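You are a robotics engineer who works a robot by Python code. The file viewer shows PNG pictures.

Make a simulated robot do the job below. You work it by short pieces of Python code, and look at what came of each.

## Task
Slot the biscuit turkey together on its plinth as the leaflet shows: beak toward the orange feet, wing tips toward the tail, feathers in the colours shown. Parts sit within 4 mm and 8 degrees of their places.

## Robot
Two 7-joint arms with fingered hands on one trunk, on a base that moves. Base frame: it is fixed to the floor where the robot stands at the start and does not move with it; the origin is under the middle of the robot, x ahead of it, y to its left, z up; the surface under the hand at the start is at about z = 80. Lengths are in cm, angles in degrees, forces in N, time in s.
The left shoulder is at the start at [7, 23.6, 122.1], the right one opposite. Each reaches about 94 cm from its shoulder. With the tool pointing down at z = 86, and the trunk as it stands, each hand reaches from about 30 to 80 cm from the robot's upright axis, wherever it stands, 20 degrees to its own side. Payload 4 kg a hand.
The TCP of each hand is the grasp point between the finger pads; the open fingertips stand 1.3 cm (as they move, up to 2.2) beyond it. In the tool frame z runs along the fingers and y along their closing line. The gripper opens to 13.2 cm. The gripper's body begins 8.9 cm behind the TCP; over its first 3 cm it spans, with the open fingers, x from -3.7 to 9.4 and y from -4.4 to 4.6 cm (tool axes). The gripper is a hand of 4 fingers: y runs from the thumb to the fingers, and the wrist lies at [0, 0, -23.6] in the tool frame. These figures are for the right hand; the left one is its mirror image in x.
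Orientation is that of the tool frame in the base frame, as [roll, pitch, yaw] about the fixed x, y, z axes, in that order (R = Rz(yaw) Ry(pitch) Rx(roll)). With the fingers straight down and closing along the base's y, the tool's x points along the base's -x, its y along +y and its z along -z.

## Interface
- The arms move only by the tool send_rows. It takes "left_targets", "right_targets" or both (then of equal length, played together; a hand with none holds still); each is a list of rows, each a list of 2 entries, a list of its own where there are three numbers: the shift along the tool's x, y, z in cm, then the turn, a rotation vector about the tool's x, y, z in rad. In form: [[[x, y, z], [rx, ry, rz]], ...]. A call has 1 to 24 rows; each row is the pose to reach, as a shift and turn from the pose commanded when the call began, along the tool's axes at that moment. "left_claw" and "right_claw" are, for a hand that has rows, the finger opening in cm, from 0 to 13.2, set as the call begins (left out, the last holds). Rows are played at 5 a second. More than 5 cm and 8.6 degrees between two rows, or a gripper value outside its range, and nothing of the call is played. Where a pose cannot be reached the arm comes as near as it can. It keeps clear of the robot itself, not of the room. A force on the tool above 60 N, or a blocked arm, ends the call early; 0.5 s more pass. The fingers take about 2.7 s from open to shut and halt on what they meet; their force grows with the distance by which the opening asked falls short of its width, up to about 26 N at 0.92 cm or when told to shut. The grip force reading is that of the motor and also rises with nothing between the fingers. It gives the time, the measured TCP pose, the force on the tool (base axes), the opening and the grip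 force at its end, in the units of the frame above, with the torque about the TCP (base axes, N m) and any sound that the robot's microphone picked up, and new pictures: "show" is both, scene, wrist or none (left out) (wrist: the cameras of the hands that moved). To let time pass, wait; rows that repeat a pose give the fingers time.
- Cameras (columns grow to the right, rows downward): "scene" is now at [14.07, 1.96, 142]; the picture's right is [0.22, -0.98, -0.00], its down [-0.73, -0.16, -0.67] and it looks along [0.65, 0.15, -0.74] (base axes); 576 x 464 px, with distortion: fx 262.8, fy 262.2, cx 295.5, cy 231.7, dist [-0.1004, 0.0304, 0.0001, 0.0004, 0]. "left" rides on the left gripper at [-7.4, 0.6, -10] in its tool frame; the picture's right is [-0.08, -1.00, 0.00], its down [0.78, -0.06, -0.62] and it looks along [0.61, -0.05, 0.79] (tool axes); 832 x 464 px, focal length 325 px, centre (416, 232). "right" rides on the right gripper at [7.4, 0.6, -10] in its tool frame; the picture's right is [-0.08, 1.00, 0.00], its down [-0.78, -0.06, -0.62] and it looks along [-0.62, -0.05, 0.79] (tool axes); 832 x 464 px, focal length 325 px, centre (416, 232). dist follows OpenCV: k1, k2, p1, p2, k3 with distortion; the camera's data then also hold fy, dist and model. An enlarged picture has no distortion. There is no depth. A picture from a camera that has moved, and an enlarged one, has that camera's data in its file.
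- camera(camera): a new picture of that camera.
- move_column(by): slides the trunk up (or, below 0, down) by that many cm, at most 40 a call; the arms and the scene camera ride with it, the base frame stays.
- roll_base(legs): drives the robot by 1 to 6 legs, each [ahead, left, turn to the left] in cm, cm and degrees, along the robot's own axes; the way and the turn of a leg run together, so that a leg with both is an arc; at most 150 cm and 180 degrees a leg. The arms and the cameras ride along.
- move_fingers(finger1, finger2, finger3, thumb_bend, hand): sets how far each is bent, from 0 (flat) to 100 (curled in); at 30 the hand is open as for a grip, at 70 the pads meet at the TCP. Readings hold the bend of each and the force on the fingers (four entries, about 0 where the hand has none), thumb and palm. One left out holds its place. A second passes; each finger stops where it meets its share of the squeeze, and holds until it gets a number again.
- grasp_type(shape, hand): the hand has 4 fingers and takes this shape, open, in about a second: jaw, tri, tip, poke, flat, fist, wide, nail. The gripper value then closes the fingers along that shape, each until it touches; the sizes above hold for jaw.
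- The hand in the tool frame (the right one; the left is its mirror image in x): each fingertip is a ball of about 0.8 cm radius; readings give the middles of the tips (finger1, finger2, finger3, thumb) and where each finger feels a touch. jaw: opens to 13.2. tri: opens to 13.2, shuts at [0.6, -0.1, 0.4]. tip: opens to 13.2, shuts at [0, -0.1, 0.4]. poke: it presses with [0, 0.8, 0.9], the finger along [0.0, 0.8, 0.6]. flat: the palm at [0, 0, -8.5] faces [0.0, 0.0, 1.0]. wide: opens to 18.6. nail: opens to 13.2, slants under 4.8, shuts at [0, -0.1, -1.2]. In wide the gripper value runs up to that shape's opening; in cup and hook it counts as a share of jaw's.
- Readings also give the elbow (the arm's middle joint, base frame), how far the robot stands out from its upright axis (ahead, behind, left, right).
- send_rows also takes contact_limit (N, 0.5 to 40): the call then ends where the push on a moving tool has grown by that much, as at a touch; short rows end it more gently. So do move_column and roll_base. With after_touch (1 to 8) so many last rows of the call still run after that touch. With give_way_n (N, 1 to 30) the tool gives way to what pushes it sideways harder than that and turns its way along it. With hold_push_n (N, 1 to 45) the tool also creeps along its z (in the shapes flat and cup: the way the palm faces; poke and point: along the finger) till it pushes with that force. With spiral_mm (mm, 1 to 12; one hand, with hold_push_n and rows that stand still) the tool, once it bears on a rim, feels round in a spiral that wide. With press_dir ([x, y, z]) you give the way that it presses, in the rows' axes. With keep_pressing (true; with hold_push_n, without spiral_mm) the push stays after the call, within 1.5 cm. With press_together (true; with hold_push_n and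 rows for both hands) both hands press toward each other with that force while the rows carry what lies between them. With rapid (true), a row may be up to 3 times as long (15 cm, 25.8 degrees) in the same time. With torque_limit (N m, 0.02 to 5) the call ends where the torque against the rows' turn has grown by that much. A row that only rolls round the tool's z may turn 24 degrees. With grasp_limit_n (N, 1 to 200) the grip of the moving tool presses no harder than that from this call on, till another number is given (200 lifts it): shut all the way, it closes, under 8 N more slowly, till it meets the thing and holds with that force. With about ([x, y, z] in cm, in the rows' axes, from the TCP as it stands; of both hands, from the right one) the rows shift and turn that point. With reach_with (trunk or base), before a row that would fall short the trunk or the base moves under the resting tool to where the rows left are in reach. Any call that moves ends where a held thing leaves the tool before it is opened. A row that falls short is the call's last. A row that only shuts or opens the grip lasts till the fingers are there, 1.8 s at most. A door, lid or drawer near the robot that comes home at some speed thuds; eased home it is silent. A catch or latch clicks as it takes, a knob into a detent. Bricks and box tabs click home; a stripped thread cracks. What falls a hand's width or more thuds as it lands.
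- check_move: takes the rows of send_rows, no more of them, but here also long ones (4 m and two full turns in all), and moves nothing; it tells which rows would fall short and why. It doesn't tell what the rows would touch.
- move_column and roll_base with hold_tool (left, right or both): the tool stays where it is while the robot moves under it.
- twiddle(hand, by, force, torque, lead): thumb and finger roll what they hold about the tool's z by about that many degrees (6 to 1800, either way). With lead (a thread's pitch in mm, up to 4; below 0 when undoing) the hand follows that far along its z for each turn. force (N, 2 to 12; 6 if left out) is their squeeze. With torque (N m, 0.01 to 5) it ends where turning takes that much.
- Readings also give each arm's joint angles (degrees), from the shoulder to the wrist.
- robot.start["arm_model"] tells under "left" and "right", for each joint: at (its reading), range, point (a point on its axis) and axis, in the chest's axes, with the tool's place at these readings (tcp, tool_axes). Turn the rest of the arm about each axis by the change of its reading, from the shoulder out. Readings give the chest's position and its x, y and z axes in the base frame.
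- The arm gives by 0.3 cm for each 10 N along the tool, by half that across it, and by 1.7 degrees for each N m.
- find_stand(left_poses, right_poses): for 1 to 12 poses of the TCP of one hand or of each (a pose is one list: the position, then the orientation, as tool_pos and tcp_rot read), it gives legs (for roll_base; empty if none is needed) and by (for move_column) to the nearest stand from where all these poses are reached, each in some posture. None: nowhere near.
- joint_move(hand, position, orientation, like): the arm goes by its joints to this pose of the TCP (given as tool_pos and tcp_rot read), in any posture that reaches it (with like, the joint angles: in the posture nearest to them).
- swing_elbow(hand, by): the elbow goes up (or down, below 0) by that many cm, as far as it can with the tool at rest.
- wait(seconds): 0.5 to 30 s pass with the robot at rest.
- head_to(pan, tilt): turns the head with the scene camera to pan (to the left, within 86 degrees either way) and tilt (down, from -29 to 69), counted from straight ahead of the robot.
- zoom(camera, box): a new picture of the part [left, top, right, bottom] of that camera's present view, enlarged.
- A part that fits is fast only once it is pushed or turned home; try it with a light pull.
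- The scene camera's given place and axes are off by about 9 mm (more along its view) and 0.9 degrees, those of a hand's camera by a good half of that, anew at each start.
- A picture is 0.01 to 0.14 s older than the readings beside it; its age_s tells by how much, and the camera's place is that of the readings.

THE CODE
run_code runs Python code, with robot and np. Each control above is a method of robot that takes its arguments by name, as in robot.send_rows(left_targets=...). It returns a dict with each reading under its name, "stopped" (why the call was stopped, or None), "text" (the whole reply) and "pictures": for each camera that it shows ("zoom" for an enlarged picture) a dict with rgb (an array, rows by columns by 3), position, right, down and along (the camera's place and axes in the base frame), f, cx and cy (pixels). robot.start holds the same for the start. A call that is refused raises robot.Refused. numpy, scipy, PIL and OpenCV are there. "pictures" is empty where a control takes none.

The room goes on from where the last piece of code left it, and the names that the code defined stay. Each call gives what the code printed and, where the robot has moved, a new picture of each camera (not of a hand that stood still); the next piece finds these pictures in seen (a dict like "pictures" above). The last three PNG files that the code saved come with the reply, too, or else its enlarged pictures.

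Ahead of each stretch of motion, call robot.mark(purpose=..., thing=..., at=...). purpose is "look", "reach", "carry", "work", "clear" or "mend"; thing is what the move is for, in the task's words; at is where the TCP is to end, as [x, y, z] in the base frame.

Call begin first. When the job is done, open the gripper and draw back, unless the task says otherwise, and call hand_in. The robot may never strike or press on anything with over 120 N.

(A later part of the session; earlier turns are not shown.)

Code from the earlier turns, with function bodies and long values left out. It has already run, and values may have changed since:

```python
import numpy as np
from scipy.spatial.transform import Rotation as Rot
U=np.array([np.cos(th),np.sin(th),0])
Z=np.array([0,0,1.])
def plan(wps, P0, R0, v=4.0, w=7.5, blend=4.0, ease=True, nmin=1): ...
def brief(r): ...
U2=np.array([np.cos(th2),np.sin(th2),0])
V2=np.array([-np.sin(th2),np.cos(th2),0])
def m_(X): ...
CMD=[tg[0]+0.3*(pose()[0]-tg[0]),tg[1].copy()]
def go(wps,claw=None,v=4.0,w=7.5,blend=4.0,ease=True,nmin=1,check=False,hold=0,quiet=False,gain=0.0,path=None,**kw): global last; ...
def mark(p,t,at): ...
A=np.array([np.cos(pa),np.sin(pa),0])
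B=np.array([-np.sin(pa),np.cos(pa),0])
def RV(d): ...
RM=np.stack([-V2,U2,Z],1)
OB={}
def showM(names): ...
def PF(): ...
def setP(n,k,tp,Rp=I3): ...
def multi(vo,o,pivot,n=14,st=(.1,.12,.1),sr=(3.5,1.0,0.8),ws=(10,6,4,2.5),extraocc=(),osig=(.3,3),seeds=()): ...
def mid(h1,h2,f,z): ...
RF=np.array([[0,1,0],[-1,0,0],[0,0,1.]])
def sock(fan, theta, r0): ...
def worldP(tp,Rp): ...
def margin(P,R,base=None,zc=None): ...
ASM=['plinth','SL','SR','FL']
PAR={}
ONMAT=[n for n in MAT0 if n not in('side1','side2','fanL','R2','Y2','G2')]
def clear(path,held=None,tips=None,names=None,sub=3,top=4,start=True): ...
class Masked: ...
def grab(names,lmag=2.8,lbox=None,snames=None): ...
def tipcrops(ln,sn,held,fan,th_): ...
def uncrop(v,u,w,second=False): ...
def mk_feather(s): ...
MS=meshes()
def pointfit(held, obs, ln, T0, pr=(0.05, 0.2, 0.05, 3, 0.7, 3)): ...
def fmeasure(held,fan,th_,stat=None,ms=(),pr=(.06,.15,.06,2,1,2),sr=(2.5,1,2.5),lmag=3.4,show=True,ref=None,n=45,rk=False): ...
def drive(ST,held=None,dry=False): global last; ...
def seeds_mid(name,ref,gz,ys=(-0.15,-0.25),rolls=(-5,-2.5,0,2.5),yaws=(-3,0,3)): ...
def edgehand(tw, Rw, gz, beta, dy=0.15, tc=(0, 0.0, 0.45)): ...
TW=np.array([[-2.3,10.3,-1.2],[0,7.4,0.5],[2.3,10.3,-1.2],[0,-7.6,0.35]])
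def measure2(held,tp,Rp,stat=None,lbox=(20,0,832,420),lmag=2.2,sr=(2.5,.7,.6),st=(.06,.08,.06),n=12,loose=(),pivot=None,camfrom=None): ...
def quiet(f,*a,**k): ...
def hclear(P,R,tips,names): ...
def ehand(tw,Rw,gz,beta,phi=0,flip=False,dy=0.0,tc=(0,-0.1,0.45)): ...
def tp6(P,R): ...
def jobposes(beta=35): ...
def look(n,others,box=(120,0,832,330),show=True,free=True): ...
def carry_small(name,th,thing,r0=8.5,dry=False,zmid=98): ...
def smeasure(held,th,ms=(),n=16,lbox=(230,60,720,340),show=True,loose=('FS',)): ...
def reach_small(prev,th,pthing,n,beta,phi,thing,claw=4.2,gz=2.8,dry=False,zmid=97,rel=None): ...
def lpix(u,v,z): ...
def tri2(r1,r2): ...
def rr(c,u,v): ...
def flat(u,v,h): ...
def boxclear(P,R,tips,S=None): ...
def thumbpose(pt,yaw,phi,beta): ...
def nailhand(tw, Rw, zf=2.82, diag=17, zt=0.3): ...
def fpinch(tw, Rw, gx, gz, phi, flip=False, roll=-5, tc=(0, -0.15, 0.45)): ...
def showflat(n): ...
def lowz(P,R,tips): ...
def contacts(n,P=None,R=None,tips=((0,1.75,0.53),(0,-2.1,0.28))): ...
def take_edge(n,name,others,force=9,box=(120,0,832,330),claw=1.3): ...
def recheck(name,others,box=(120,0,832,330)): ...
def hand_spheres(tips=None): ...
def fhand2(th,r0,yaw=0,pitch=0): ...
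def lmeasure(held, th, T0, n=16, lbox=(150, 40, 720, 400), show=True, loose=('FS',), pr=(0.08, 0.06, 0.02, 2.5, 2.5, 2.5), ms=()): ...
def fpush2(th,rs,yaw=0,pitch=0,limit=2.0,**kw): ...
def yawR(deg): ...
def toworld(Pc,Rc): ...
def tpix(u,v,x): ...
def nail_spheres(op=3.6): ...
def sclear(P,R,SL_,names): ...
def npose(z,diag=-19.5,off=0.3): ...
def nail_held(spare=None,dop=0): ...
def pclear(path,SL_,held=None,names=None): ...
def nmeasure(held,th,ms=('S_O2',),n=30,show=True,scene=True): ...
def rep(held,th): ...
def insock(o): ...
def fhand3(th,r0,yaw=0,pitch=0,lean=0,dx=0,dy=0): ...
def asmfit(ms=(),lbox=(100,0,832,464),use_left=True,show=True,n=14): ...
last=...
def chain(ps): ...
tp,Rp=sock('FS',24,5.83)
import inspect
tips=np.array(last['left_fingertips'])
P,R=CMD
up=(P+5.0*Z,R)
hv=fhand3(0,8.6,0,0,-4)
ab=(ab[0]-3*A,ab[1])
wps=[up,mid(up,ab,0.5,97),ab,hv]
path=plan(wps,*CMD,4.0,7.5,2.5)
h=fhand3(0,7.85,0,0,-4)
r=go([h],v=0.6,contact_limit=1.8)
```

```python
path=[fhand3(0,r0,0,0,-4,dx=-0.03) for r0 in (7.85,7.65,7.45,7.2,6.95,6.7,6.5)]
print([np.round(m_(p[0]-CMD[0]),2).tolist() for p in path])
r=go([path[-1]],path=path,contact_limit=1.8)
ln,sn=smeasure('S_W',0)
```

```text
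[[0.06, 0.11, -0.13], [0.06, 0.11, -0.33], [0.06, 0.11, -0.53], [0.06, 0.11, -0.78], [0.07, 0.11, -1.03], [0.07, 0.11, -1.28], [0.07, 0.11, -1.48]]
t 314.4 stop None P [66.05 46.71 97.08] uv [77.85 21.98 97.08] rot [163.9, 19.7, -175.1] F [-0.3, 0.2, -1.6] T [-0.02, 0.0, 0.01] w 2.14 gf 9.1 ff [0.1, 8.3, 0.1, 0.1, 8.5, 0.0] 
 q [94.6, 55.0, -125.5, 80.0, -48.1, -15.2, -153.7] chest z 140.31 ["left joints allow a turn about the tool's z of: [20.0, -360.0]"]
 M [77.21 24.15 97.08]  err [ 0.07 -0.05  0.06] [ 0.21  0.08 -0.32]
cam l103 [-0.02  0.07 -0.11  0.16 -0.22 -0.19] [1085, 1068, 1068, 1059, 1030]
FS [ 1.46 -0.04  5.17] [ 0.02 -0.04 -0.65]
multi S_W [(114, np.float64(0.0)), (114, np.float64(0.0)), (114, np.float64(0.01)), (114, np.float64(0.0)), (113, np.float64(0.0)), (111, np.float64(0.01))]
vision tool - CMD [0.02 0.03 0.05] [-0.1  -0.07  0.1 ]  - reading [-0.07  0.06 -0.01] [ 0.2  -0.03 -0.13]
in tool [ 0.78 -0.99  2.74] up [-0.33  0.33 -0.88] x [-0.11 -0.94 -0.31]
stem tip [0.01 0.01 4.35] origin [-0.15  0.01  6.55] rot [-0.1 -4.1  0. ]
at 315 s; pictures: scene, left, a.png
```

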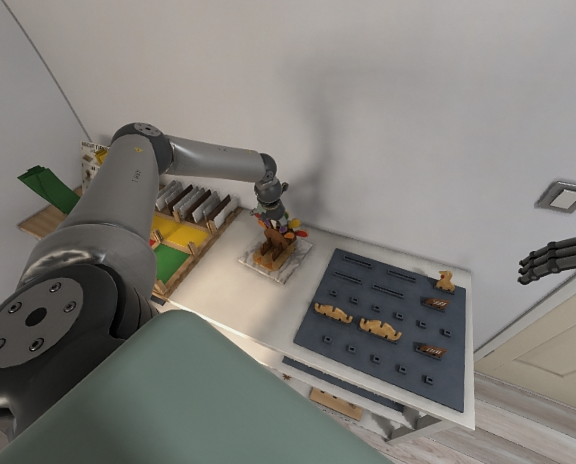

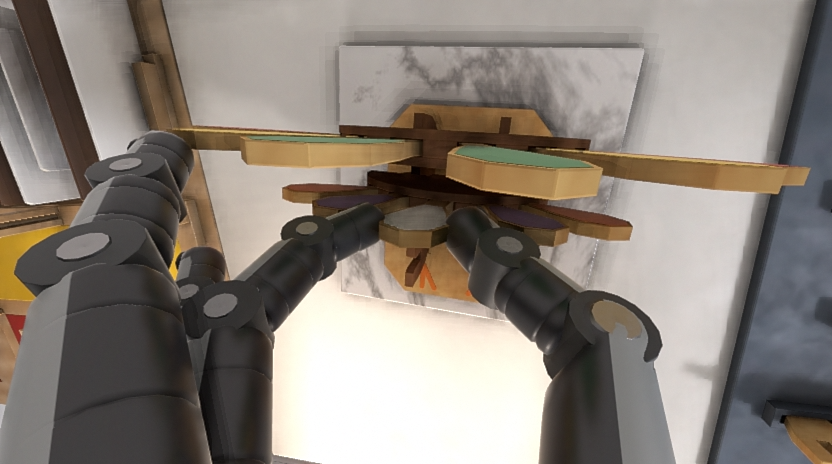

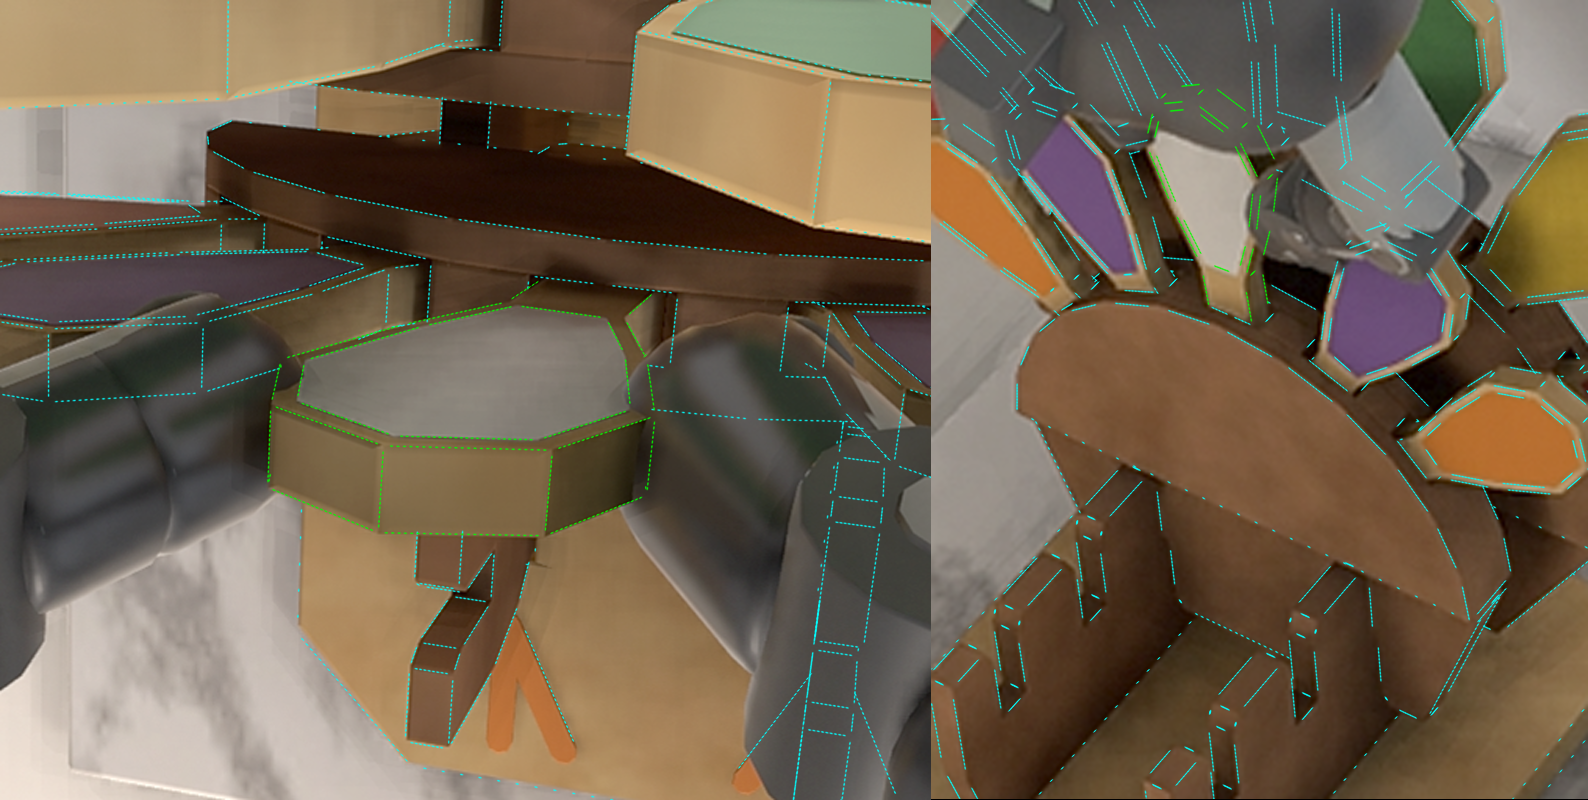

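```python
tips=np.array(last['left_fingertips']);print(tips,last['left_touch'],last['left_contact_force'])
P,R=CMD
clear([tuple(CMD)],None,tips=tips,names=ASM+['S_W'],top=5)
def opened(tips,w):
    t=tips.copy();d=(w-2.14)/2;t[1,1]+=d;t[3,1]-=d;return t
print('B in tool',R.T@B,'A',R.T@A,'Z',R.T@Z)
for w in (2.6,2.8,3.0):
  for sh in (0,0.1,0.2,0.3):
    for up in (0,0.3):
      h=(P+R@[0,sh,0]+up*Z,R);print(w,sh,up,end=' ');clear([h,h],None,tips=opened(tips,w),names=ASM+['S_W'],top=3,start=False)
```

```text
[[-2.33  8.02  0.28]
 [ 0.01  1.75  0.48]
 [ 2.32  8.16  0.12]
 [ 0.   -2.03  0.39]] [None, [0.0, 1.18, 0.54], None, [-0.03, -1.36, 0.39]] [-0.3, 0.2, -1.6]
clear: ['S_W -0.32 f4.0@0.0', 'F_Y1 -0.15 f1.0@0.3', 'S_P1 0.05 f4.0@0.0', 'S_P2 0.22 nail2@0.0', 'FL 1.40 nail4@0.0']
B in tool [0.1  0.96 0.24] A [-0.94  0.01  0.35] Z [-0.34  0.26 -0.9 ]
2.6 0 0 clear: ['S_P1 -0.16 f4.0@0.0', 'F_Y1 -0.15 f1.0@0.3', 'S_W -0.09 f4.0@0.0']
2.6 0 0.3 clear: ['S_W -0.14 f4.0@0.0', 'S_P1 0.05 f4.0@0.0', 'F_Y1 0.13 f1.0@0.3']
2.6 0.1 0 clear: ['S_W -0.19 f4.0@0.0', 'F_Y1 -0.11 f1.0@0.3', 'S_P1 -0.07 f4.0@0.0']
2.6 0.1 0.3 clear: ['S_W -0.24 f4.0@0.0', 'S_P1 0.14 f4.0@0.0', 'F_Y1 0.17 f1.0@0.3']
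2.6 0.2 0 clear: ['S_W -0.29 f4.0@0.0', 'F_Y1 -0.07 f1.0@0.3', 'S_P2 0.02 nail2@0.0']
2.6 0.2 0.3 clear: ['S_W -0.34 f4.0@0.0', 'F_Y1 0.21 f1.0@0.3', 'S_P1 0.22 f4.0@0.0']
2.6 0.3 0 clear: ['S_W -0.39 f4.0@0.0', 'F_Y1 -0.03 f1.0@0.3', 'S_P2 -0.02 nail2@0.0']
2.6 0.3 0.3 clear: ['S_W -0.44 f4.0@0.0', 'S_P2 0.21 nail2@0.0', 'F_Y1 0.26 f1.0@0.3']
2.8 0 0 clear: ['S_P1 -0.25 f4.0@0.0', 'F_Y1 -0.15 f1.0@0.3', 'S_W 0.01 f4.0@0.0']
2.8 0 0.3 clear: ['S_W -0.04 f4.0@0.0', 'S_P1 -0.03 f4.0@0.0', 'F_Y1 0.13 f1.0@0.3']
2.8 0.1 0 clear: ['S_P1 -0.16 f4.0@0.0', 'F_Y1 -0.11 f1.0@0.3', 'S_W -0.09 f4.0@0.0']
2.8 0.1 0.3 clear: ['S_W -0.14 f4.0@0.0', 'S_P1 0.06 f4.0@0.0', 'F_Y1 0.17 f1.0@0.3']
2.8 0.2 0 clear: ['S_W -0.19 f4.0@0.0', 'F_Y1 -0.07 f1.0@0.3', 'S_P1 -0.06 f4.0@0.0']
2.8 0.2 0.3 clear: ['S_W -0.24 f4.0@0.0', 'S_P1 0.14 f4.0@0.0', 'S_P2 0.20 nail2@0.0']
2.8 0.3 0 clear: ['S_W -0.29 f4.0@0.0', 'S_P2 -0.07 nail2@0.0', 'F_Y1 -0.03 f1.0@0.3']
2.8 0.3 0.3 clear: ['S_W -0.34 f4.0@0.0', 'S_P2 0.16 nail2@0.0', 'S_P1 0.22 f4.0@0.0']
3.0 0 0 clear: ['S_P1 -0.33 f4.0@0.0', 'F_Y1 -0.15 f1.0@0.3', 'S_P2 0.01 nail2@0.0']
3.0 0 0.3 clear: ['S_P1 -0.13 f4.0@0.0', 'S_W 0.06 f4.0@0.0', 'F_Y1 0.13 f1.0@0.3']
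3.0 0.1 0 clear: ['S_P1 -0.24 f4.0@0.0', 'F_Y1 -0.11 f1.0@0.3', 'S_P2 -0.03 nail2@0.0']
3.0 0.1 0.3 clear: ['S_W -0.04 f4.0@0.0', 'S_P1 -0.03 f4.0@0.0', 'F_Y1 0.17 f1.0@0.3']
3.0 0.2 0 clear: ['S_P1 -0.15 f4.0@0.0', 'S_W -0.09 f4.0@0.0', 'S_P2 -0.07 nail2@0.0']
3.0 0.2 0.3 clear: ['S_W -0.14 f4.0@0.0', 'S_P1 0.06 f4.0@0.0', 'S_P2 0.16 nail2@0.0']
3.0 0.3 0 clear: ['S_W -0.19 f4.0@0.0', 'S_P2 -0.11 nail2@0.0', 'S_P1 -0.06 f4.0@0.0']
3.0 0.3 0.3 clear: ['S_W -0.24 f4.0@0.0', 'S_P2 0.12 nail2@0.0', 'S_P1 0.14 f4.0@0.0']
at 315 s; pictures: none, as the robot has not moved
```

```python
contacts('S_W',tips=tips[[1,3]])
m=MS['fS'];V=m.V[m.V[:,1]>0.2];print(np.round(V[:,[0,2]],2).tolist())
for t1 in ([8.02,.28],[8.6,0],[9.3,-.36],[10.3,-1.2]):
    t=tips.copy();t[0,1:]=t1;t[2,1:]=t1;clear([tuple(CMD)],None,tips=t,names=['F_Y1','F_R1','F_G1','S_O1','S_P2'],top=5)
print({k:v for k,v in PAR.items()})
```

```text
closed tips [[-1.8, -0.08, 3.16], [1.8, -0.09, 1.99]] contact heights (corner at 2.82) [2.92 2.16] slant 18.1
[[0.51, -1.8], [0.51, 0.0], [0.98, 1.3], [1.35, 2.82], [0.94, 3.93], [0.0, 4.38], [-0.94, 3.93], [-1.35, 2.82], [-0.98, 1.3], [-0.51, 0.0], [-0.51, -1.8], [-0.51, -1.8], [0.51, -1.8], [0.39, 0.14], [0.81, 1.3], [1.18, 2.8], [0.81, 3.81], [0.0, 4.2], [-0.81, 3.81], [-1.18, 2.8], [-0.81, 1.3], [-0.39, 0.14]]
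clear: ['F_Y1 -0.15 f1.0@0.3', 'S_P2 0.22 nail2@0.0', 'F_G1 1.58 f1.1@0.0', 'S_O1 3.59 f3.0@0.3', 'F_R1 4.08 nail1@0.0']
clear: ['S_P2 0.22 nail2@0.0', 'F_Y1 0.34 f1.0@0.3', 'F_G1 1.58 nail2@0.0', 'S_O1 3.83 nail2@0.0', 'F_R1 4.38 f1.0@0.0']
clear: ['S_P2 0.22 nail2@0.0', 'F_Y1 0.96 f1.0@0.3', 'F_G1 1.58 nail2@0.0', 'S_O1 3.83 nail2@0.0', 'F_R1 4.80 f1.0@0.0']
clear: ['S_P2 0.22 nail2@0.0', 'F_G1 1.58 nail2@0.0', 'F_Y1 2.20 f1.0@0.0', 'S_O1 3.83 nail2@0.0', 'F_R1 5.73 f1.0@0.0']
{'F_R2': ('FL', -60), 'F_Y2': ('FL', -36), 'F_G2': ('FL', -12), 'F_G1': ('FL', 12), 'F_R1': ('FL', 60), 'F_Y1': ('FL', 36), 'S_O1': ('FS', 48), 'S_O2': ('FS', -48), 'S_P1': ('FS', -24), 'S_P2': ('FS', 24)}
at 315 s; pictures: none, as the robot has not moved
```

```python
P,R=CMD;h=(P+0.12*B+0.15*Z,R)
mark('clear','white small feather',h[0])
r=go([h],path=[h,h],claw=2.75)
print(r['left_fingertips'],r['left_touch'])
tp,Rp=sock('FS',0,5.82)
OB['S_W']['t']=PF()[0]+PF()[1]@tp if False else OB['S_W']['t']
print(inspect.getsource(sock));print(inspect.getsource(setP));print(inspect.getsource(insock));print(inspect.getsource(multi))
z=robot.zoom(camera='left',box=[280,130,560,290])
```

```text
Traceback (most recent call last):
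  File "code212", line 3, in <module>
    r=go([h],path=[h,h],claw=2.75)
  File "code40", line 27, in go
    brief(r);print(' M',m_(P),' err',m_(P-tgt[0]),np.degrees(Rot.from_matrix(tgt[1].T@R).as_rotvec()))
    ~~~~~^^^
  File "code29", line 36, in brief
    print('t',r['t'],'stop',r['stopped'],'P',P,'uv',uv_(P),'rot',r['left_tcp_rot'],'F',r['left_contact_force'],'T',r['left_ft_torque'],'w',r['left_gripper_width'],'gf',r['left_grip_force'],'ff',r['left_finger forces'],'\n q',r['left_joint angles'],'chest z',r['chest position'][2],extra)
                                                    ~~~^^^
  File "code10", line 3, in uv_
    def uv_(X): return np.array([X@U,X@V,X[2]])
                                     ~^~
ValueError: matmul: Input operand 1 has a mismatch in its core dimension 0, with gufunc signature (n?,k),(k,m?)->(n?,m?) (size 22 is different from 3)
at 316 s; pictures: scene, left
```

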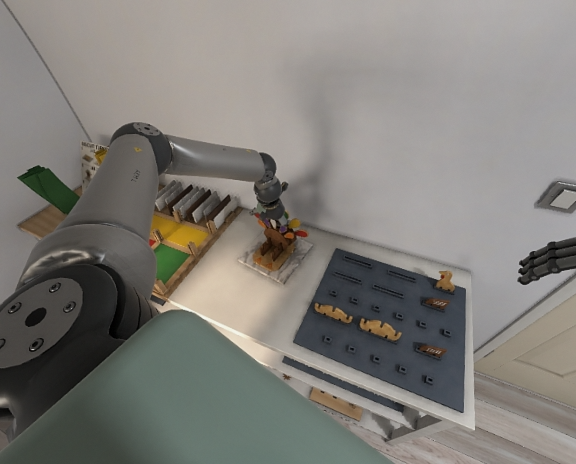

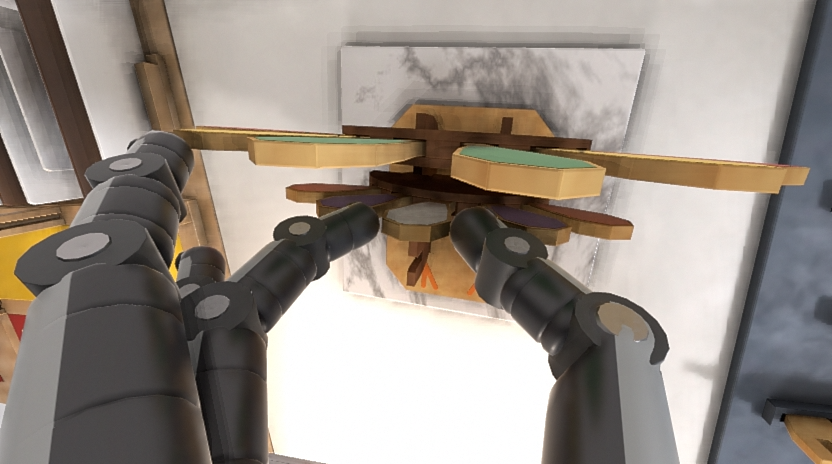

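```python
V=np.cross(Z,U);print(U,V,U2,V2)
brief(last);print(last['left_fingertips'],last['left_touch'])
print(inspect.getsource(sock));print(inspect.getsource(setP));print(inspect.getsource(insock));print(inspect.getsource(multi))
PAR['S_W']=('FS',0);ASM.append('S_W')
tp,Rp=sock('FS',0,5.9);setP('S_W',tp,Rp@RV([0,-2,0]))
ln,sn=asmfit(ms=['S_W'],lbox=(150,60,832,340))
```

```text
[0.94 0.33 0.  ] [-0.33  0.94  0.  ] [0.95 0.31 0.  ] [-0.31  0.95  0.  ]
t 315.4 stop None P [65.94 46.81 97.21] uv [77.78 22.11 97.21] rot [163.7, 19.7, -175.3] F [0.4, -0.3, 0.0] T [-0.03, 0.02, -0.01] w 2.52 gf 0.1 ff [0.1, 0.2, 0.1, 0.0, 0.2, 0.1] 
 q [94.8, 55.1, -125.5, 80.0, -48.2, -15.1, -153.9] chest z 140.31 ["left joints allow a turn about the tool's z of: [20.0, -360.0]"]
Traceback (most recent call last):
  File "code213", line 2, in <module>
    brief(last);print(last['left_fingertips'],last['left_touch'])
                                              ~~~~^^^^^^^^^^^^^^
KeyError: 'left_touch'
at 316 s; pictures: none, as the robot has not moved
```

```python
print(last['left_fingertips'])
PAR['S_W']=('FS',0)
if 'S_W' not in ASM: ASM.append('S_W')
```

```text
[[-2.33, 8.02, 0.28], [0.02, 2.03, 0.52], [2.32, 8.16, 0.12], [-0.01, -2.18, 0.36]]
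at 316 s; pictures: none, as the robot has not moved
```

```python
tp,Rp=sock('FS',0,6.0);setP('S_W','fS',tp,Rp@RV([0,-2,0]))
ln,sn=asmfit(ms=['S_W'],lbox=(150,60,832,340))
```

```text
cam l104 [-0.07  0.04 -0.01  0.12 -0.08 -0.13] [1066, 1060, 1057, 1056, 1053]
multi S_W [(58, np.float64(0.0)), (50, np.float64(0.11)), (45, np.float64(0.08)), (35, np.float64(0.13)), (35, np.float64(0.09)), (34, np.float64(0.1))]
SL [ 0.05  2.61 -0.93] [ 0.03  0.05 -0.05]
SR [ 0.04 -2.6  -0.94] [-0.22  0.25 -0.08]
FL [ 4.21 -0.03  5.57] [0.06 0.18 0.24]
FS [ 1.45 -0.02  5.18] [ 0.07 -0.   -0.59]
F_R2 in socket [ 0.1  -0.05  7.22] [0.  3.  0.1]
F_Y2 in socket [ 0.09 -0.    7.24] [-0.3  2.9  0.5]
F_G2 in socket [ 0.08 -0.05  7.21] [1.3 3.5 0.1]
F_G1 in socket [-0.04 -0.03  7.24] [ 0.2 -3.9 -0. ]
F_R1 in socket [-0.1  -0.    7.21] [-0.3 -3.7  0.8]
F_Y1 in socket [-0.07 -0.03  7.22] [ 0.2 -3.5 -0.1]
S_O1 in socket [-0.11 -0.03  5.82] [-0.  -4.9  0.1]
S_O2 in socket [0.11 0.07 5.81] [-0.5  4.3 -0.2]
S_P1 in socket [0.08 0.05 5.82] [-2.2  4.7 -0.3]
S_P2 in socket [-0.1  -0.03  5.78] [-0.2 -5.7  0.4]
S_W in socket [-0.17  0.03  6.07] [ 0.4 -6.  -0.3]
vision tool - CMD [-0.02 -0.04  0.04] [-0.06  0.22  0.02]  - reading [-0.    0.03  0.05] [-0.05  0.17  0.02]
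at 316 s; pictures: a.png, b.png
```

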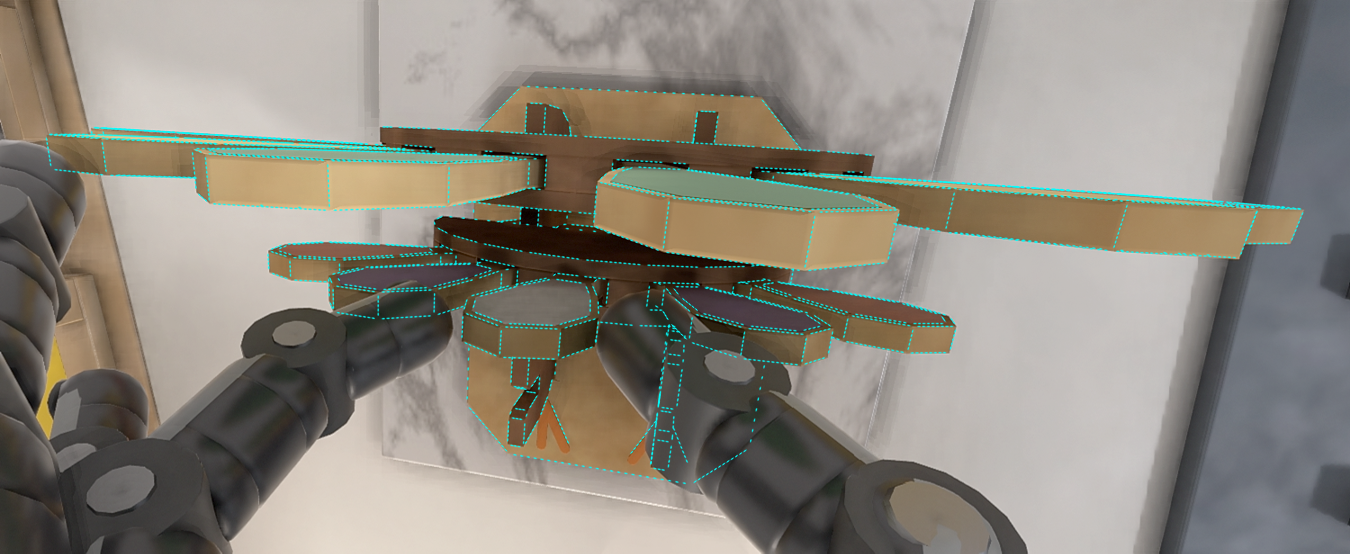

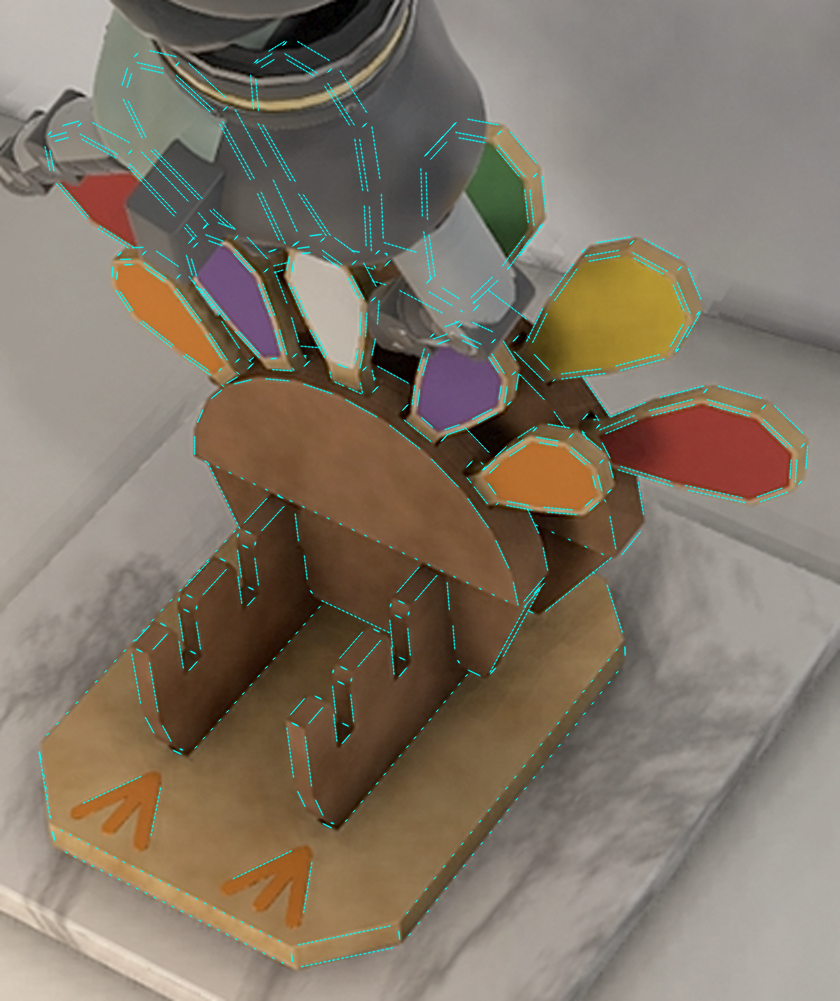

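```python
import linecache
ks=sorted([k for k in linecache.cache if k.startswith('code')],key=lambda s:int(s[4:]))
tips=np.array(last['left_fingertips']);P,R=CMD
for d_ in ([-3,0.05,1.2],[-3,0.1,2.0]):
    b=(P+d_[0]*A+d_[1]*B+d_[2]*Z,R);clear([(P+0.3*(b[0]-P),R),b],tips=tips,start=False,top=5,names=ASM)
showM(['rib1','rib2'])
print(np.round(np.unique(np.round(MS[OB['rib1']['k']].V[:,[0,2]],2),axis=0),2).tolist())
print(np.round(RM.T@OB['rib1']['R'],2).tolist())
TRG=np.array([[-2.3,10.3,-1.2],[0,6.8,0.5],[2.3,10.3,-1.2],[0,-7.0,0.35]])
TRS=np.array([[-2.3,8.0,0.2],[0,6.8,0.5],[2.3,8.0,0.2],[0,-7.0,0.35]])
for beta in (25,30,35,42,48):
    print('beta',beta)
    for n in ('rib1','rib2'):
        g=ehand(OB[n]['t'],OB[n]['R'],4.0,beta)
        print('  ',n,[hclear(*g,T_,[o for o in ONMAT if o!=n]) for T_ in (TW,TRS)],boxclear(*g,TW),boxclear(*g,TRS),lowz(*g,TRS),margin(*g))
    for a in (-1.35,-4.15):
        hs=[ehand(*worldP(np.array([a,0,z_]),RF),4.0,beta) for z_ in (6.5,3,0.8)]
        print('  ',a,[min(hclear(*h,T_,ASM) for T_ in (TW,TRS)) for h in hs],[margin(*h) for h in hs])
```

```text
clear: ['S_W 0.08 f4.0@0.0', 'S_P1 0.62 f4.0@0.0', 'S_P2 0.69 nail2@0.0', 'F_Y1 0.84 f1.0@0.0', 'F_G1 2.37 f1.1@0.0']
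clear: ['S_W 0.14 f4.0@0.0', 'S_P1 0.76 f4.0@0.0', 'S_P2 0.86 nail2@0.0', 'F_Y1 1.01 f1.0@0.0', 'F_G2 2.48 f4.0@0.0']
rib1 [58.17 -5.86 80.89] [ 0.05 -0.01 -0.07]
rib2 [ 58.1  -20.79  80.87] [-8.49  0.38 -0.05]
[[-6.09, 2.83], [-6.09, 5.02], [-5.47, 1.16], [-5.34, 5.02], [-5.15, 3.22], [-5.15, 4.61], [-4.6, 0.0], [-4.44, 3.22], [-4.44, 4.61], [-4.24, 5.02], [-3.79, 5.02], [-3.15, 0.0], [-2.95, 0.35], [-2.95, 2.22], [-2.6, 6.21], [-2.24, 0.35], [-2.24, 2.22], [-2.04, 0.0], [-1.2, 6.82], [-0.55, 6.82], [-0.36, 4.82], [-0.36, 6.42], [0.36, 4.82], [0.36, 6.42], [0.55, 6.82], [1.2, 6.82], [2.04, 0.0], [2.24, 0.35], [2.24, 2.22], [2.6, 6.21], [2.95, 0.35], [2.95, 2.22], [3.15, 0.0], [3.79, 5.02], [4.24, 5.02], [4.44, 3.22], [4.44, 4.61], [4.6, 0.0], [5.15, 3.22], [5.15, 4.61], [5.34, 5.02], [5.47, 1.16], [6.09, 2.83], [6.09, 5.02]]
[[1.0, 0.0, -0.0], [-0.0, 1.0, -0.0], [0.0, 0.0, 1.0]]
beta 25
   rib1 [(0.44, 'rib2', 'f4.0'), (1.03, 'rib2', 'f4.0')] (1.66, 'nail4', -27) (1.61, 'f4.0', -12) 83.23 15
   rib2 [(0.53, 'rib1', 'f2.0'), (0.6, 'rib1', 'nail3')] (1.46, 'nail2', -12) (1.33, 'nail3', -12) 83.58 15
   -1.35 [(-0.21, 'S_O1', 'f1.0'), (0.34, 'S_O1', 'f1.0'), (0.75, 'S_W', 'cam')] [15, 15, 15]
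   -4.15 [(2.55, 'S_O1', 'f1.0'), (2.88, 'S_O1', 'f1.0'), (2.01, 'S_W', 'cam')] [15, 15, 15]
beta 30
   rib1 [(0.44, 'rib2', 'f4.0'), (1.03, 'rib2', 'f4.0')] (1.65, 'nail4', -27) (1.6, 'f4.0', -12) 83.03 15
   rib2 [(0.53, 'rib1', 'f2.0'), (0.53, 'rib1', 'nail3')] (1.45, 'nail2', -12) (1.16, 'f3.0', -12) 83.37 15
   -1.35 [(-0.08, 'S_O1', 'f1.0'), (0.45, 'S_O1', 'f1.0'), (1.13, 'S_O1', 'f1.1')] [15, 15, 15]
   -4.15 [(2.67, 'S_O1', 'f1.0'), (2.93, 'S_O1', 'f1.0'), (2.86, 'SR', 'f4.1')] [10, 10, 10]
beta 35
   rib1 [(0.44, 'rib2', 'f4.0'), (1.03, 'rib2', 'f4.0')] (1.65, 'nail4', -27) (1.6, 'f4.0', -12) 82.85 15
   rib2 [(0.53, 'rib1', 'f2.0'), (0.44, 'rib1', 'nail3')] (1.44, 'nail2', -12) (0.97, 'f3.0', -12) 83.16 15
   -1.35 [(0.09, 'S_O1', 'f1.0'), (0.56, 'S_O1', 'f1.0'), (1.33, 'S_O1', 'f1.1')] [10, 10, 10]
   -4.15 [(2.81, 'S_O1', 'f1.0'), (2.99, 'S_O1', 'f1.0'), (2.83, 'SR', 'f4.1')] [10, 10, 10]
beta 42
   rib1 [(0.44, 'rib2', 'f4.0'), (1.04, 'rib2', 'f4.0')] (1.65, 'nail4', -27) (1.59, 'f4.0', -12) 82.61 15
   rib2 [(0.53, 'rib1', 'f2.0'), (0.3, 'rib1', 'nail3')] (1.44, 'nail2', -12) (0.66, 'nail3', -12) 82.89 15
   -1.35 [(0.35, 'S_O1', 'f1.0'), (0.66, 'S_O1', 'f1.0'), (1.51, 'FS', 'f4.0')] [6, 10, 10]
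   -4.15 [(3.03, 'S_O1', 'f1.0'), (3.13, 'S_O1', 'f1.0'), (2.77, 'SR', 'f4.1')] [6, 6, 6]
beta 48
   rib1 [(0.44, 'rib2', 'f4.0'), (1.04, 'rib2', 'f4.0')] (1.66, 'nail4', -27) (1.46, 'f3.0', -12) 82.44 10
   rib2 [(0.54, 'rib1', 'f2.0'), (0.18, 'rib1', 'nail3')] (1.45, 'nail2', -12) (0.37, 'nail3', -12) 82.69 15
   -1.35 [(0.58, 'S_O1', 'f1.0'), (0.72, 'S_O1', 'f1.0'), (1.51, 'FS', 'f4.0')] [6, 6, 6]
   -4.15 [(3.24, 'S_O1', 'f1.0'), (3.28, 'S_O1', 'f1.0'), (2.72, 'SR', 'f4.1')] [3, 6, 6]
at 316 s; pictures: none, as the robot has not moved
```

```python
P,R=CMD;b=(P-3.2*A+0.08*B+1.8*Z,R);m1=(P-1.2*A+0.03*B+0.4*Z,R)
BETA=40
g=ehand(OB['rib1']['t'],OB['rib1']['R'],4.0,BETA);pre=(g[0]+2.6*Z,g[1]);ab=(g[0]+7*Z,g[1])
ok=chain([m1,b,mid(b,ab,0.45,97),ab,pre,g]);print(ok)
clear(plan([m1,b],*CMD,1.5,7.5,1.0),tips=tips,start=False,names=ASM,top=5)
if ok.startswith('every'):
    mark('clear','white small feather',b[0]);r=go([m1,b],v=1.5,blend=1.0)
    print(r['left_fingertips'])
    tp,Rp=sock('FS',0,5.85);setP('S_W','fS',tp,Rp@RV([0,-3,0]))
    ln,sn=asmfit(ms=['S_W'],lbox=(150,0,832,300))
```

```text
every row is in reach
clear: ['S_W -0.16 f4.0@0.0', 'S_P1 0.36 f4.0@0.0', 'S_P2 0.43 nail2@0.0', 'F_Y1 0.46 f1.0@0.0', 'F_G1 2.09 f1.1@0.0']
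t 317.0 stop None P [62.64 46.18 99.11] uv [74.46 22.62 99.11] rot [163.8, 19.7, -175.1] F [0.4, 0.6, -0.5] T [-0.03, -0.01, 0.02] w 2.71 gf 0.1 ff [0.0, 0.1, 0.0, 0.1, 0.0, 0.0] 
 q [98.5, 61.2, -125.4, 89.4, -51.6, -18.9, -152.8] chest z 140.31 ["left joints allow a turn about the tool's z of: [20.0, -340.0]"]
 M [73.8  24.69 99.11]  err [-0.17 -0.08  0.05] [ 0.01 -0.12 -0.2 ]
[[-2.33, 10.18, -1.12], [-0.01, 2.2, 0.53], [2.35, 10.11, -1.15], [-0.01, -2.27, 0.39]]
cam l105 [-0.04 -0.02 -0.2   0.09  0.26 -0.03] [903, 903, 902, 901, 901]
multi S_W [(56, np.float64(0.0)), (56, np.float64(0.1)), (53, np.float64(0.14)), (52, np.float64(0.17)), (44, np.float64(0.03)), (23, np.float64(0.12))]
SL [ 0.04  2.61 -0.93] [ 0.02  0.1  -0.05]
SR [ 0.05 -2.59 -0.95] [-0.13  0.22 -0.01]
FL [ 4.22 -0.02  5.57] [0.04 0.08 0.27]
FS [ 1.47 -0.    5.18] [-0.09  0.15 -0.17]
F_R2 in socket [ 0.09 -0.07  7.24] [-0.   3.3  0.1]
F_Y2 in socket [ 0.09 -0.05  7.25] [-0.5  3.1  0.1]
F_G2 in socket [ 0.08 -0.07  7.21] [ 1.   3.5 -0.1]
F_G1 in socket [-0.08 -0.05  7.22] [ 0.  -3.8 -0. ]
F_R1 in socket [-0.09 -0.02  7.23] [-0.3 -3.8 -0.1]
F_Y1 in socket [-0.03 -0.06  7.24] [ 0.1 -3.5 -0.1]
S_O1 in socket [-0.09  0.03  5.82] [ 1.2 -4.9 -0.6]
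S_O2 in socket [0.13 0.04 5.82] [-0.9  4.2 -0.8]
S_P1 in socket [0.1  0.02 5.84] [-1.7  4.4  0.5]
S_P2 in socket [-0.08 -0.03  5.79] [ 0.2 -5.3 -1. ]
S_W in socket [ 0.04 -0.06  5.96] [ 4.4 -0.3  0. ]
vision tool - CMD [-0.06  0.01  0.05] [-0.02 -0.04  0.06]  - reading [ 0.08  0.14 -0.  ] [ 0.03  0.14 -0.09]
at 317 s; pictures: scene, left, a.png, b.png
```

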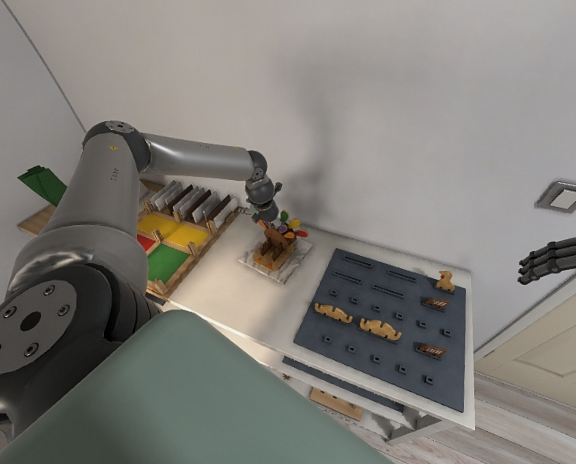

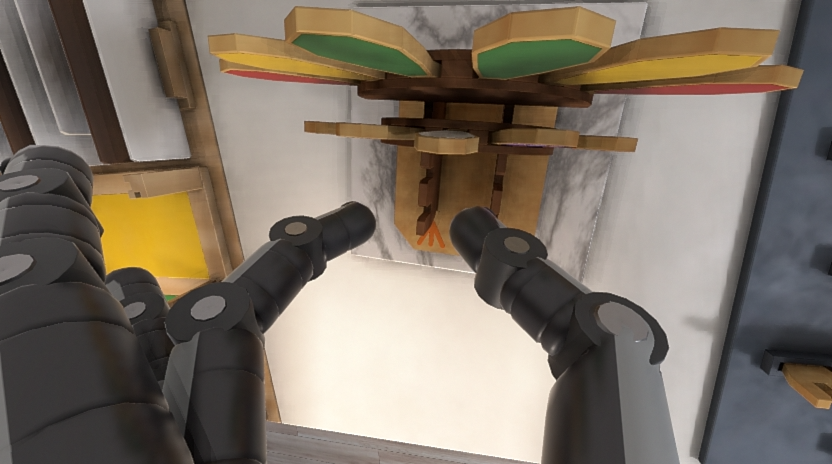

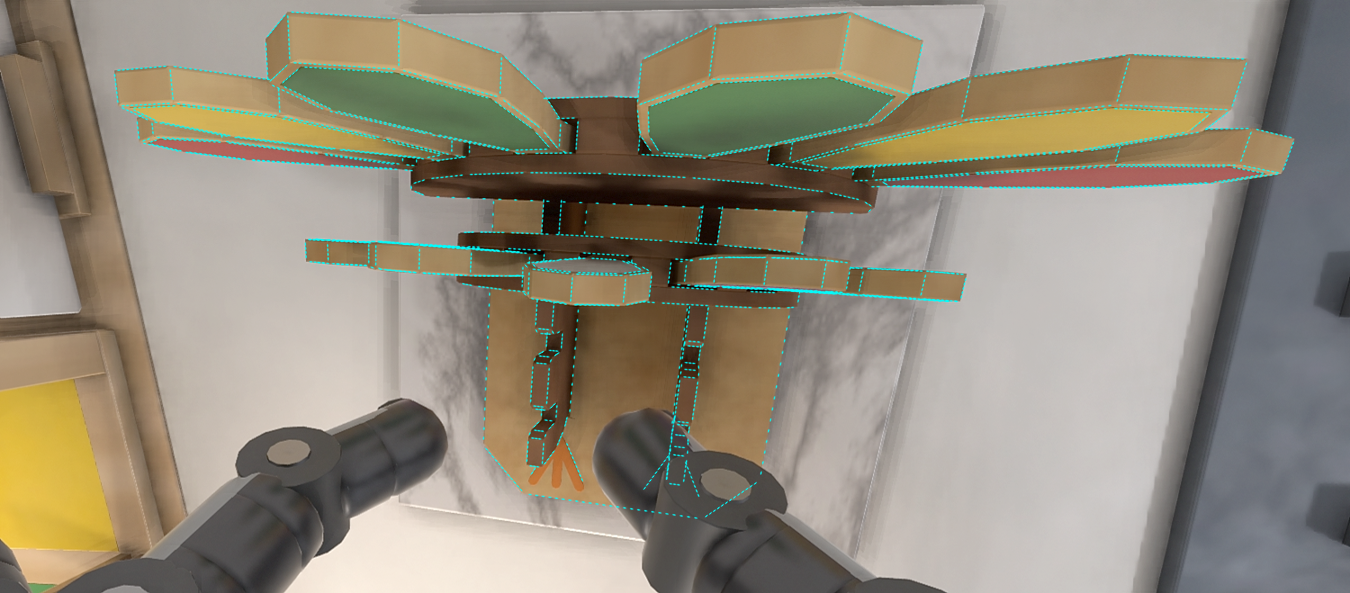

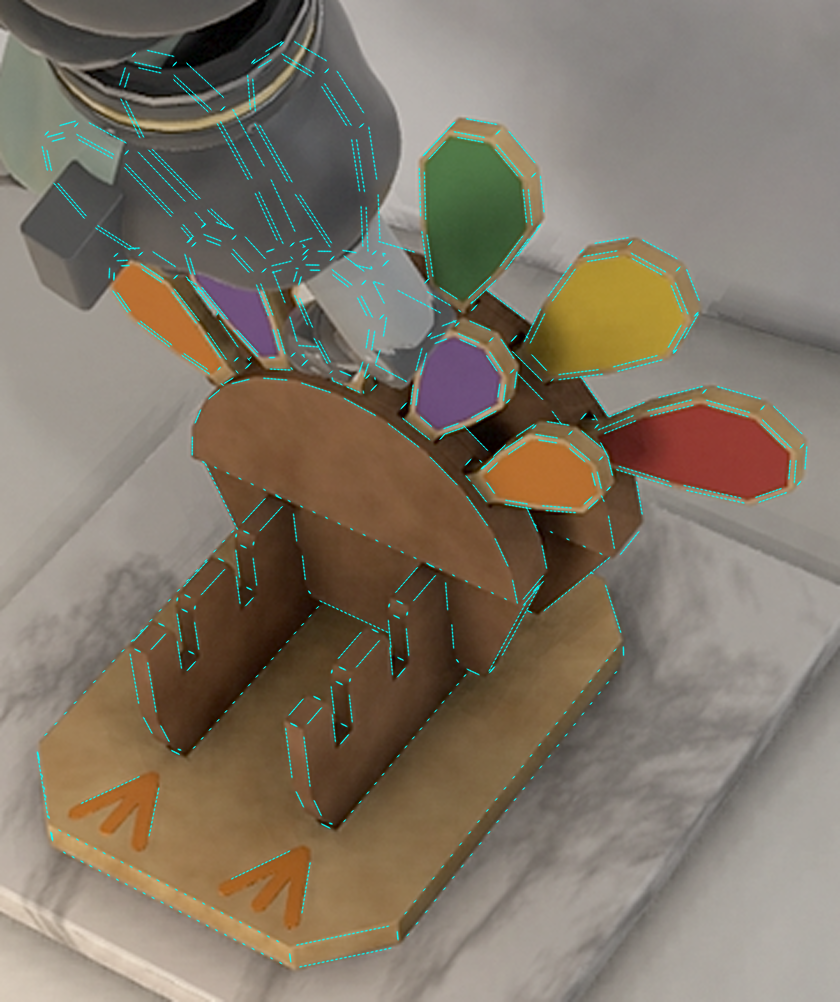

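```python
b=tuple(CMD);g=ehand(OB['rib1']['t'],OB['rib1']['R'],4.0,BETA);pre=(g[0]+2.6*Z,g[1]);ab=(g[0]+7*Z,g[1])
m1=mid(b,ab,0.3,99.5);m1=(m1[0]-3*A,m1[1])
wps=[m1,ab,pre];path=plan(wps,*CMD,4.0,7.5,3);print(len(path))
d1=clear(path[:3],tips=TW);d2=clear(path,tips=TW);ok=chain(path[:24]);print(ok)
if min(d1,d2)>0.4 and ok.startswith('every'):
    mark('reach','rib',g[0]);r=go(wps,claw=13.2,blend=3)
    print(r['left_fingertips'])
    ln=look('rib1',['rib2'],box=(60,0,832,400))
```

```text
12
clear: ['S_P1 2.84 f4.0@0.0', 'S_O2 2.96 nail4@0.0', 'F_Y1 4.95 nail2@0.0', 'F_Y2 4.98 f4.0@0.0']
clear: ['rib2 1.00 nail4@12.0', 'rib1 1.23 f4.0@12.0', 'S_P1 2.84 f4.0@0.0', 'S_O2 2.96 nail4@0.0']
every row is in reach
t 319.9 stop None P [57.03 12.18 87.73] uv [57.82 -7.56 87.73] rot [179.9, 40.1, -162.5] F [-0.5, -0.3, 0.7] T [0.02, -0.02, -0.01] w 13.2 gf 0.0 ff [0.1, 0.1, 0.0, 0.0, 0.1, 0.0] 
 q [74.7, 31.4, -127.1, 110.2, -40.7, -66.6, -103.5] chest z 140.19 ["left joints allow a turn about the tool's z of: [90.0, -360.0]"]
 M [58.01 -5.94 87.73]  err [ 0.14 -0.18 -0.11] [ 0.11 -0.05  0.26]
[[-2.29, 10.3, -1.22], [0.0, 7.43, 0.47], [2.3, 10.27, -1.32], [0.03, -7.58, 0.44]]
cam l106 [ 0.09  0.03 -0.12  0.45 -0.22  0.04] [281, 266, 264, 220, 217]
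vision tool - CMD [ 0.25 -0.07 -0.26] [ 0.55 -0.23 -0.28]  - reading [ 0.06  0.06 -0.15] [ 0.46 -0.21 -0.01]
tips in part [[-7.4, 0.25, 6.36], [7.61, 0.17, 6.3]]
rib1 [58.18 -5.84 80.89] [ 0.14  0.18 -0.18]
at 320 s; pictures: scene, left, a.png
```

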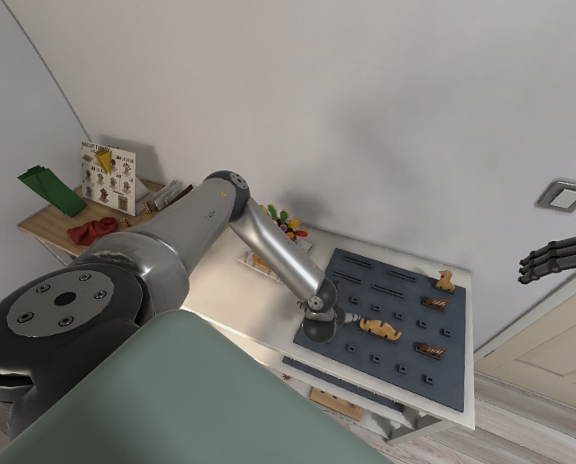

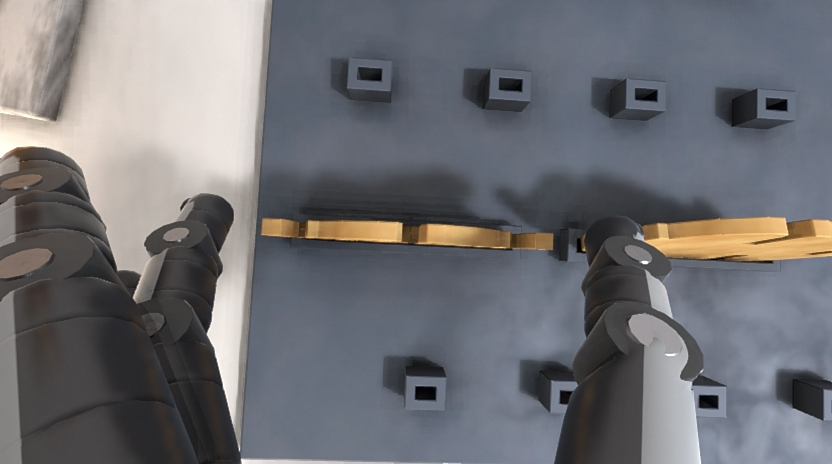

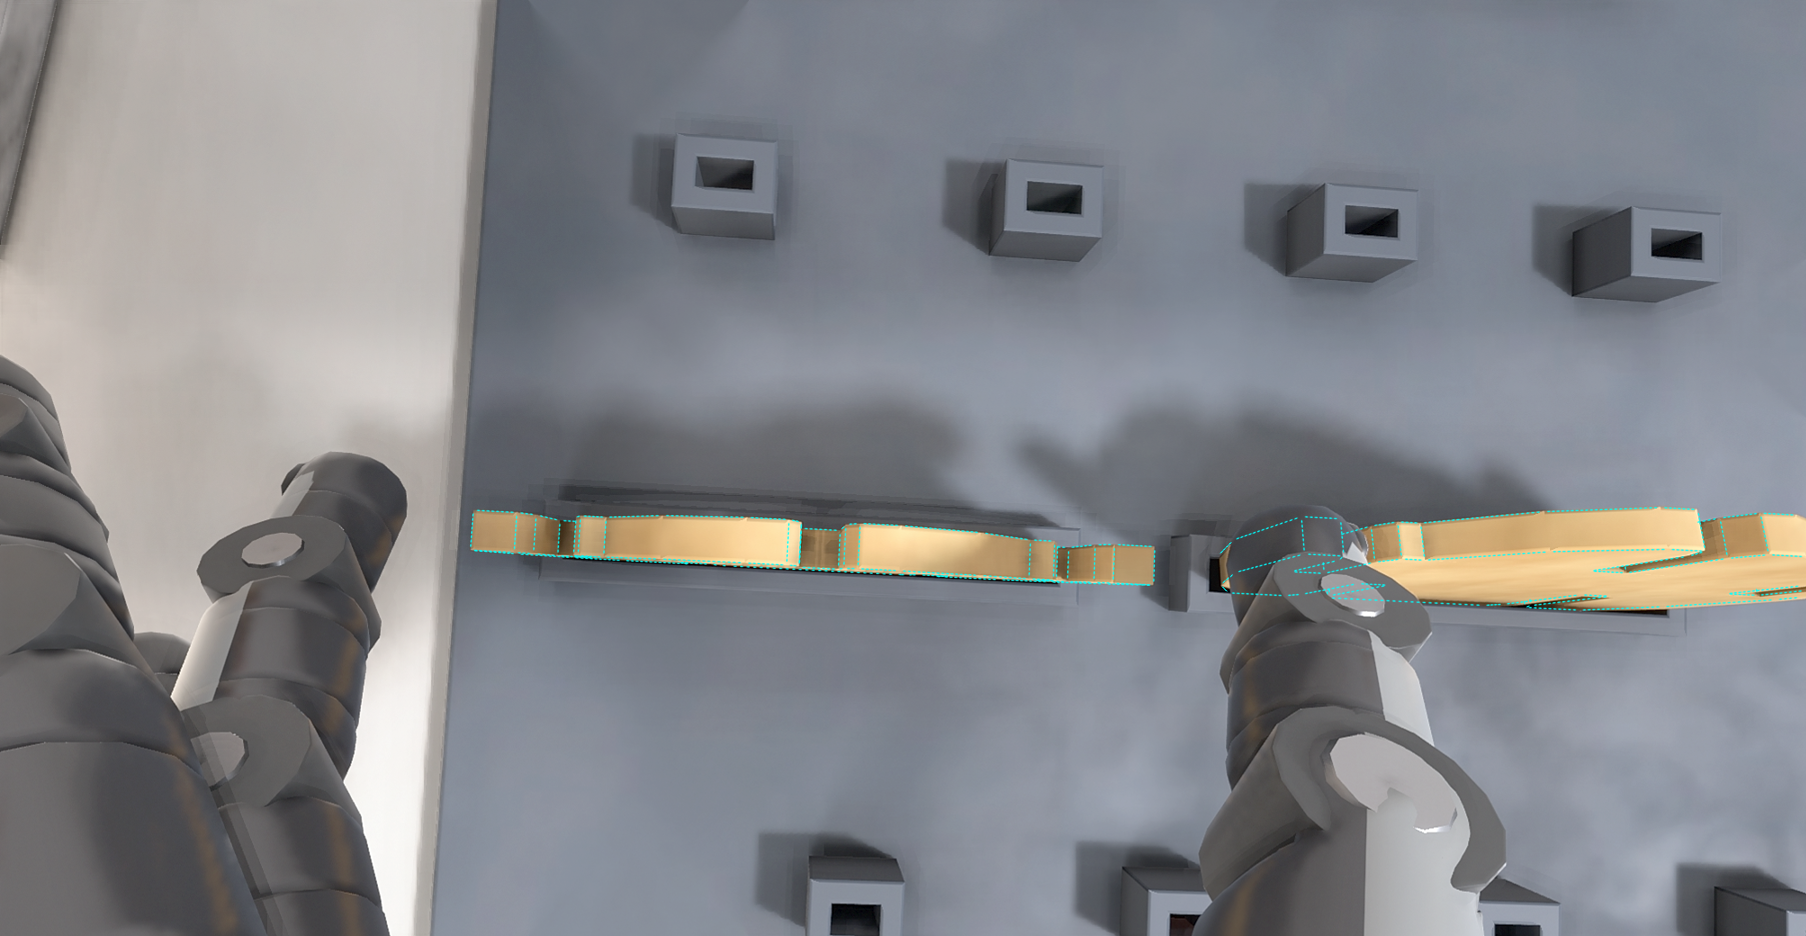

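```python
g=ehand(OB['rib1']['t'],OB['rib1']['R'],4.0,BETA,tc=(0,-0.08,0.45))
print(m_(g[0]-CMD[0]))
r=go([g],claw=12.8,v=1.2)
print(r['left_fingertips'])
ln=look('rib1',['rib2'],box=(60,0,832,400),free=False)
```

```text
[-0.21  0.12 -2.34]
t 321.9 stop None P [56.5  12.18 85.54] uv [57.33 -7.38 85.54] rot [-179.9, 39.6, -162.4] F [0.1, 0.3, -0.8] T [-0.02, -0.01, 0.01] w 12.7 gf 0.0 ff [0.0, 0.0, 0.0, 0.0, 0.0, 0.0] 
 q [74.8, 29.2, -131.9, 107.6, -33.9, -65.4, -105.2] chest z 140.19 ["left joints allow a turn about the tool's z of: [90.0, -360.0]"]
 M [57.51 -5.78 85.54]  err [-0.37  0.    0.31] [ 0.32  0.54 -0.03]
[[-2.22, 9.82, -0.8], [0.07, 7.21, 0.52], [2.24, 10.34, -1.17], [-0.12, -7.46, 0.26]]
cam l107 [-0.13 -0.07 -0.06  0.52 -0.37 -0.1 ] [303, 302, 302, 196, 172]
vision tool - CMD [-0.24  0.08  0.07] [ 0.1   0.06 -0.24]  - reading [ 0.11  0.19 -0.24] [ 0.51 -0.38 -0.05]
tips in part [[-7.44, -0.18, 3.98], [7.23, -0.27, 4.28]]
rib1 [58.18 -5.84 80.89] [ 0.14  0.18 -0.18]
at 322 s; pictures: scene, left, a.png
```

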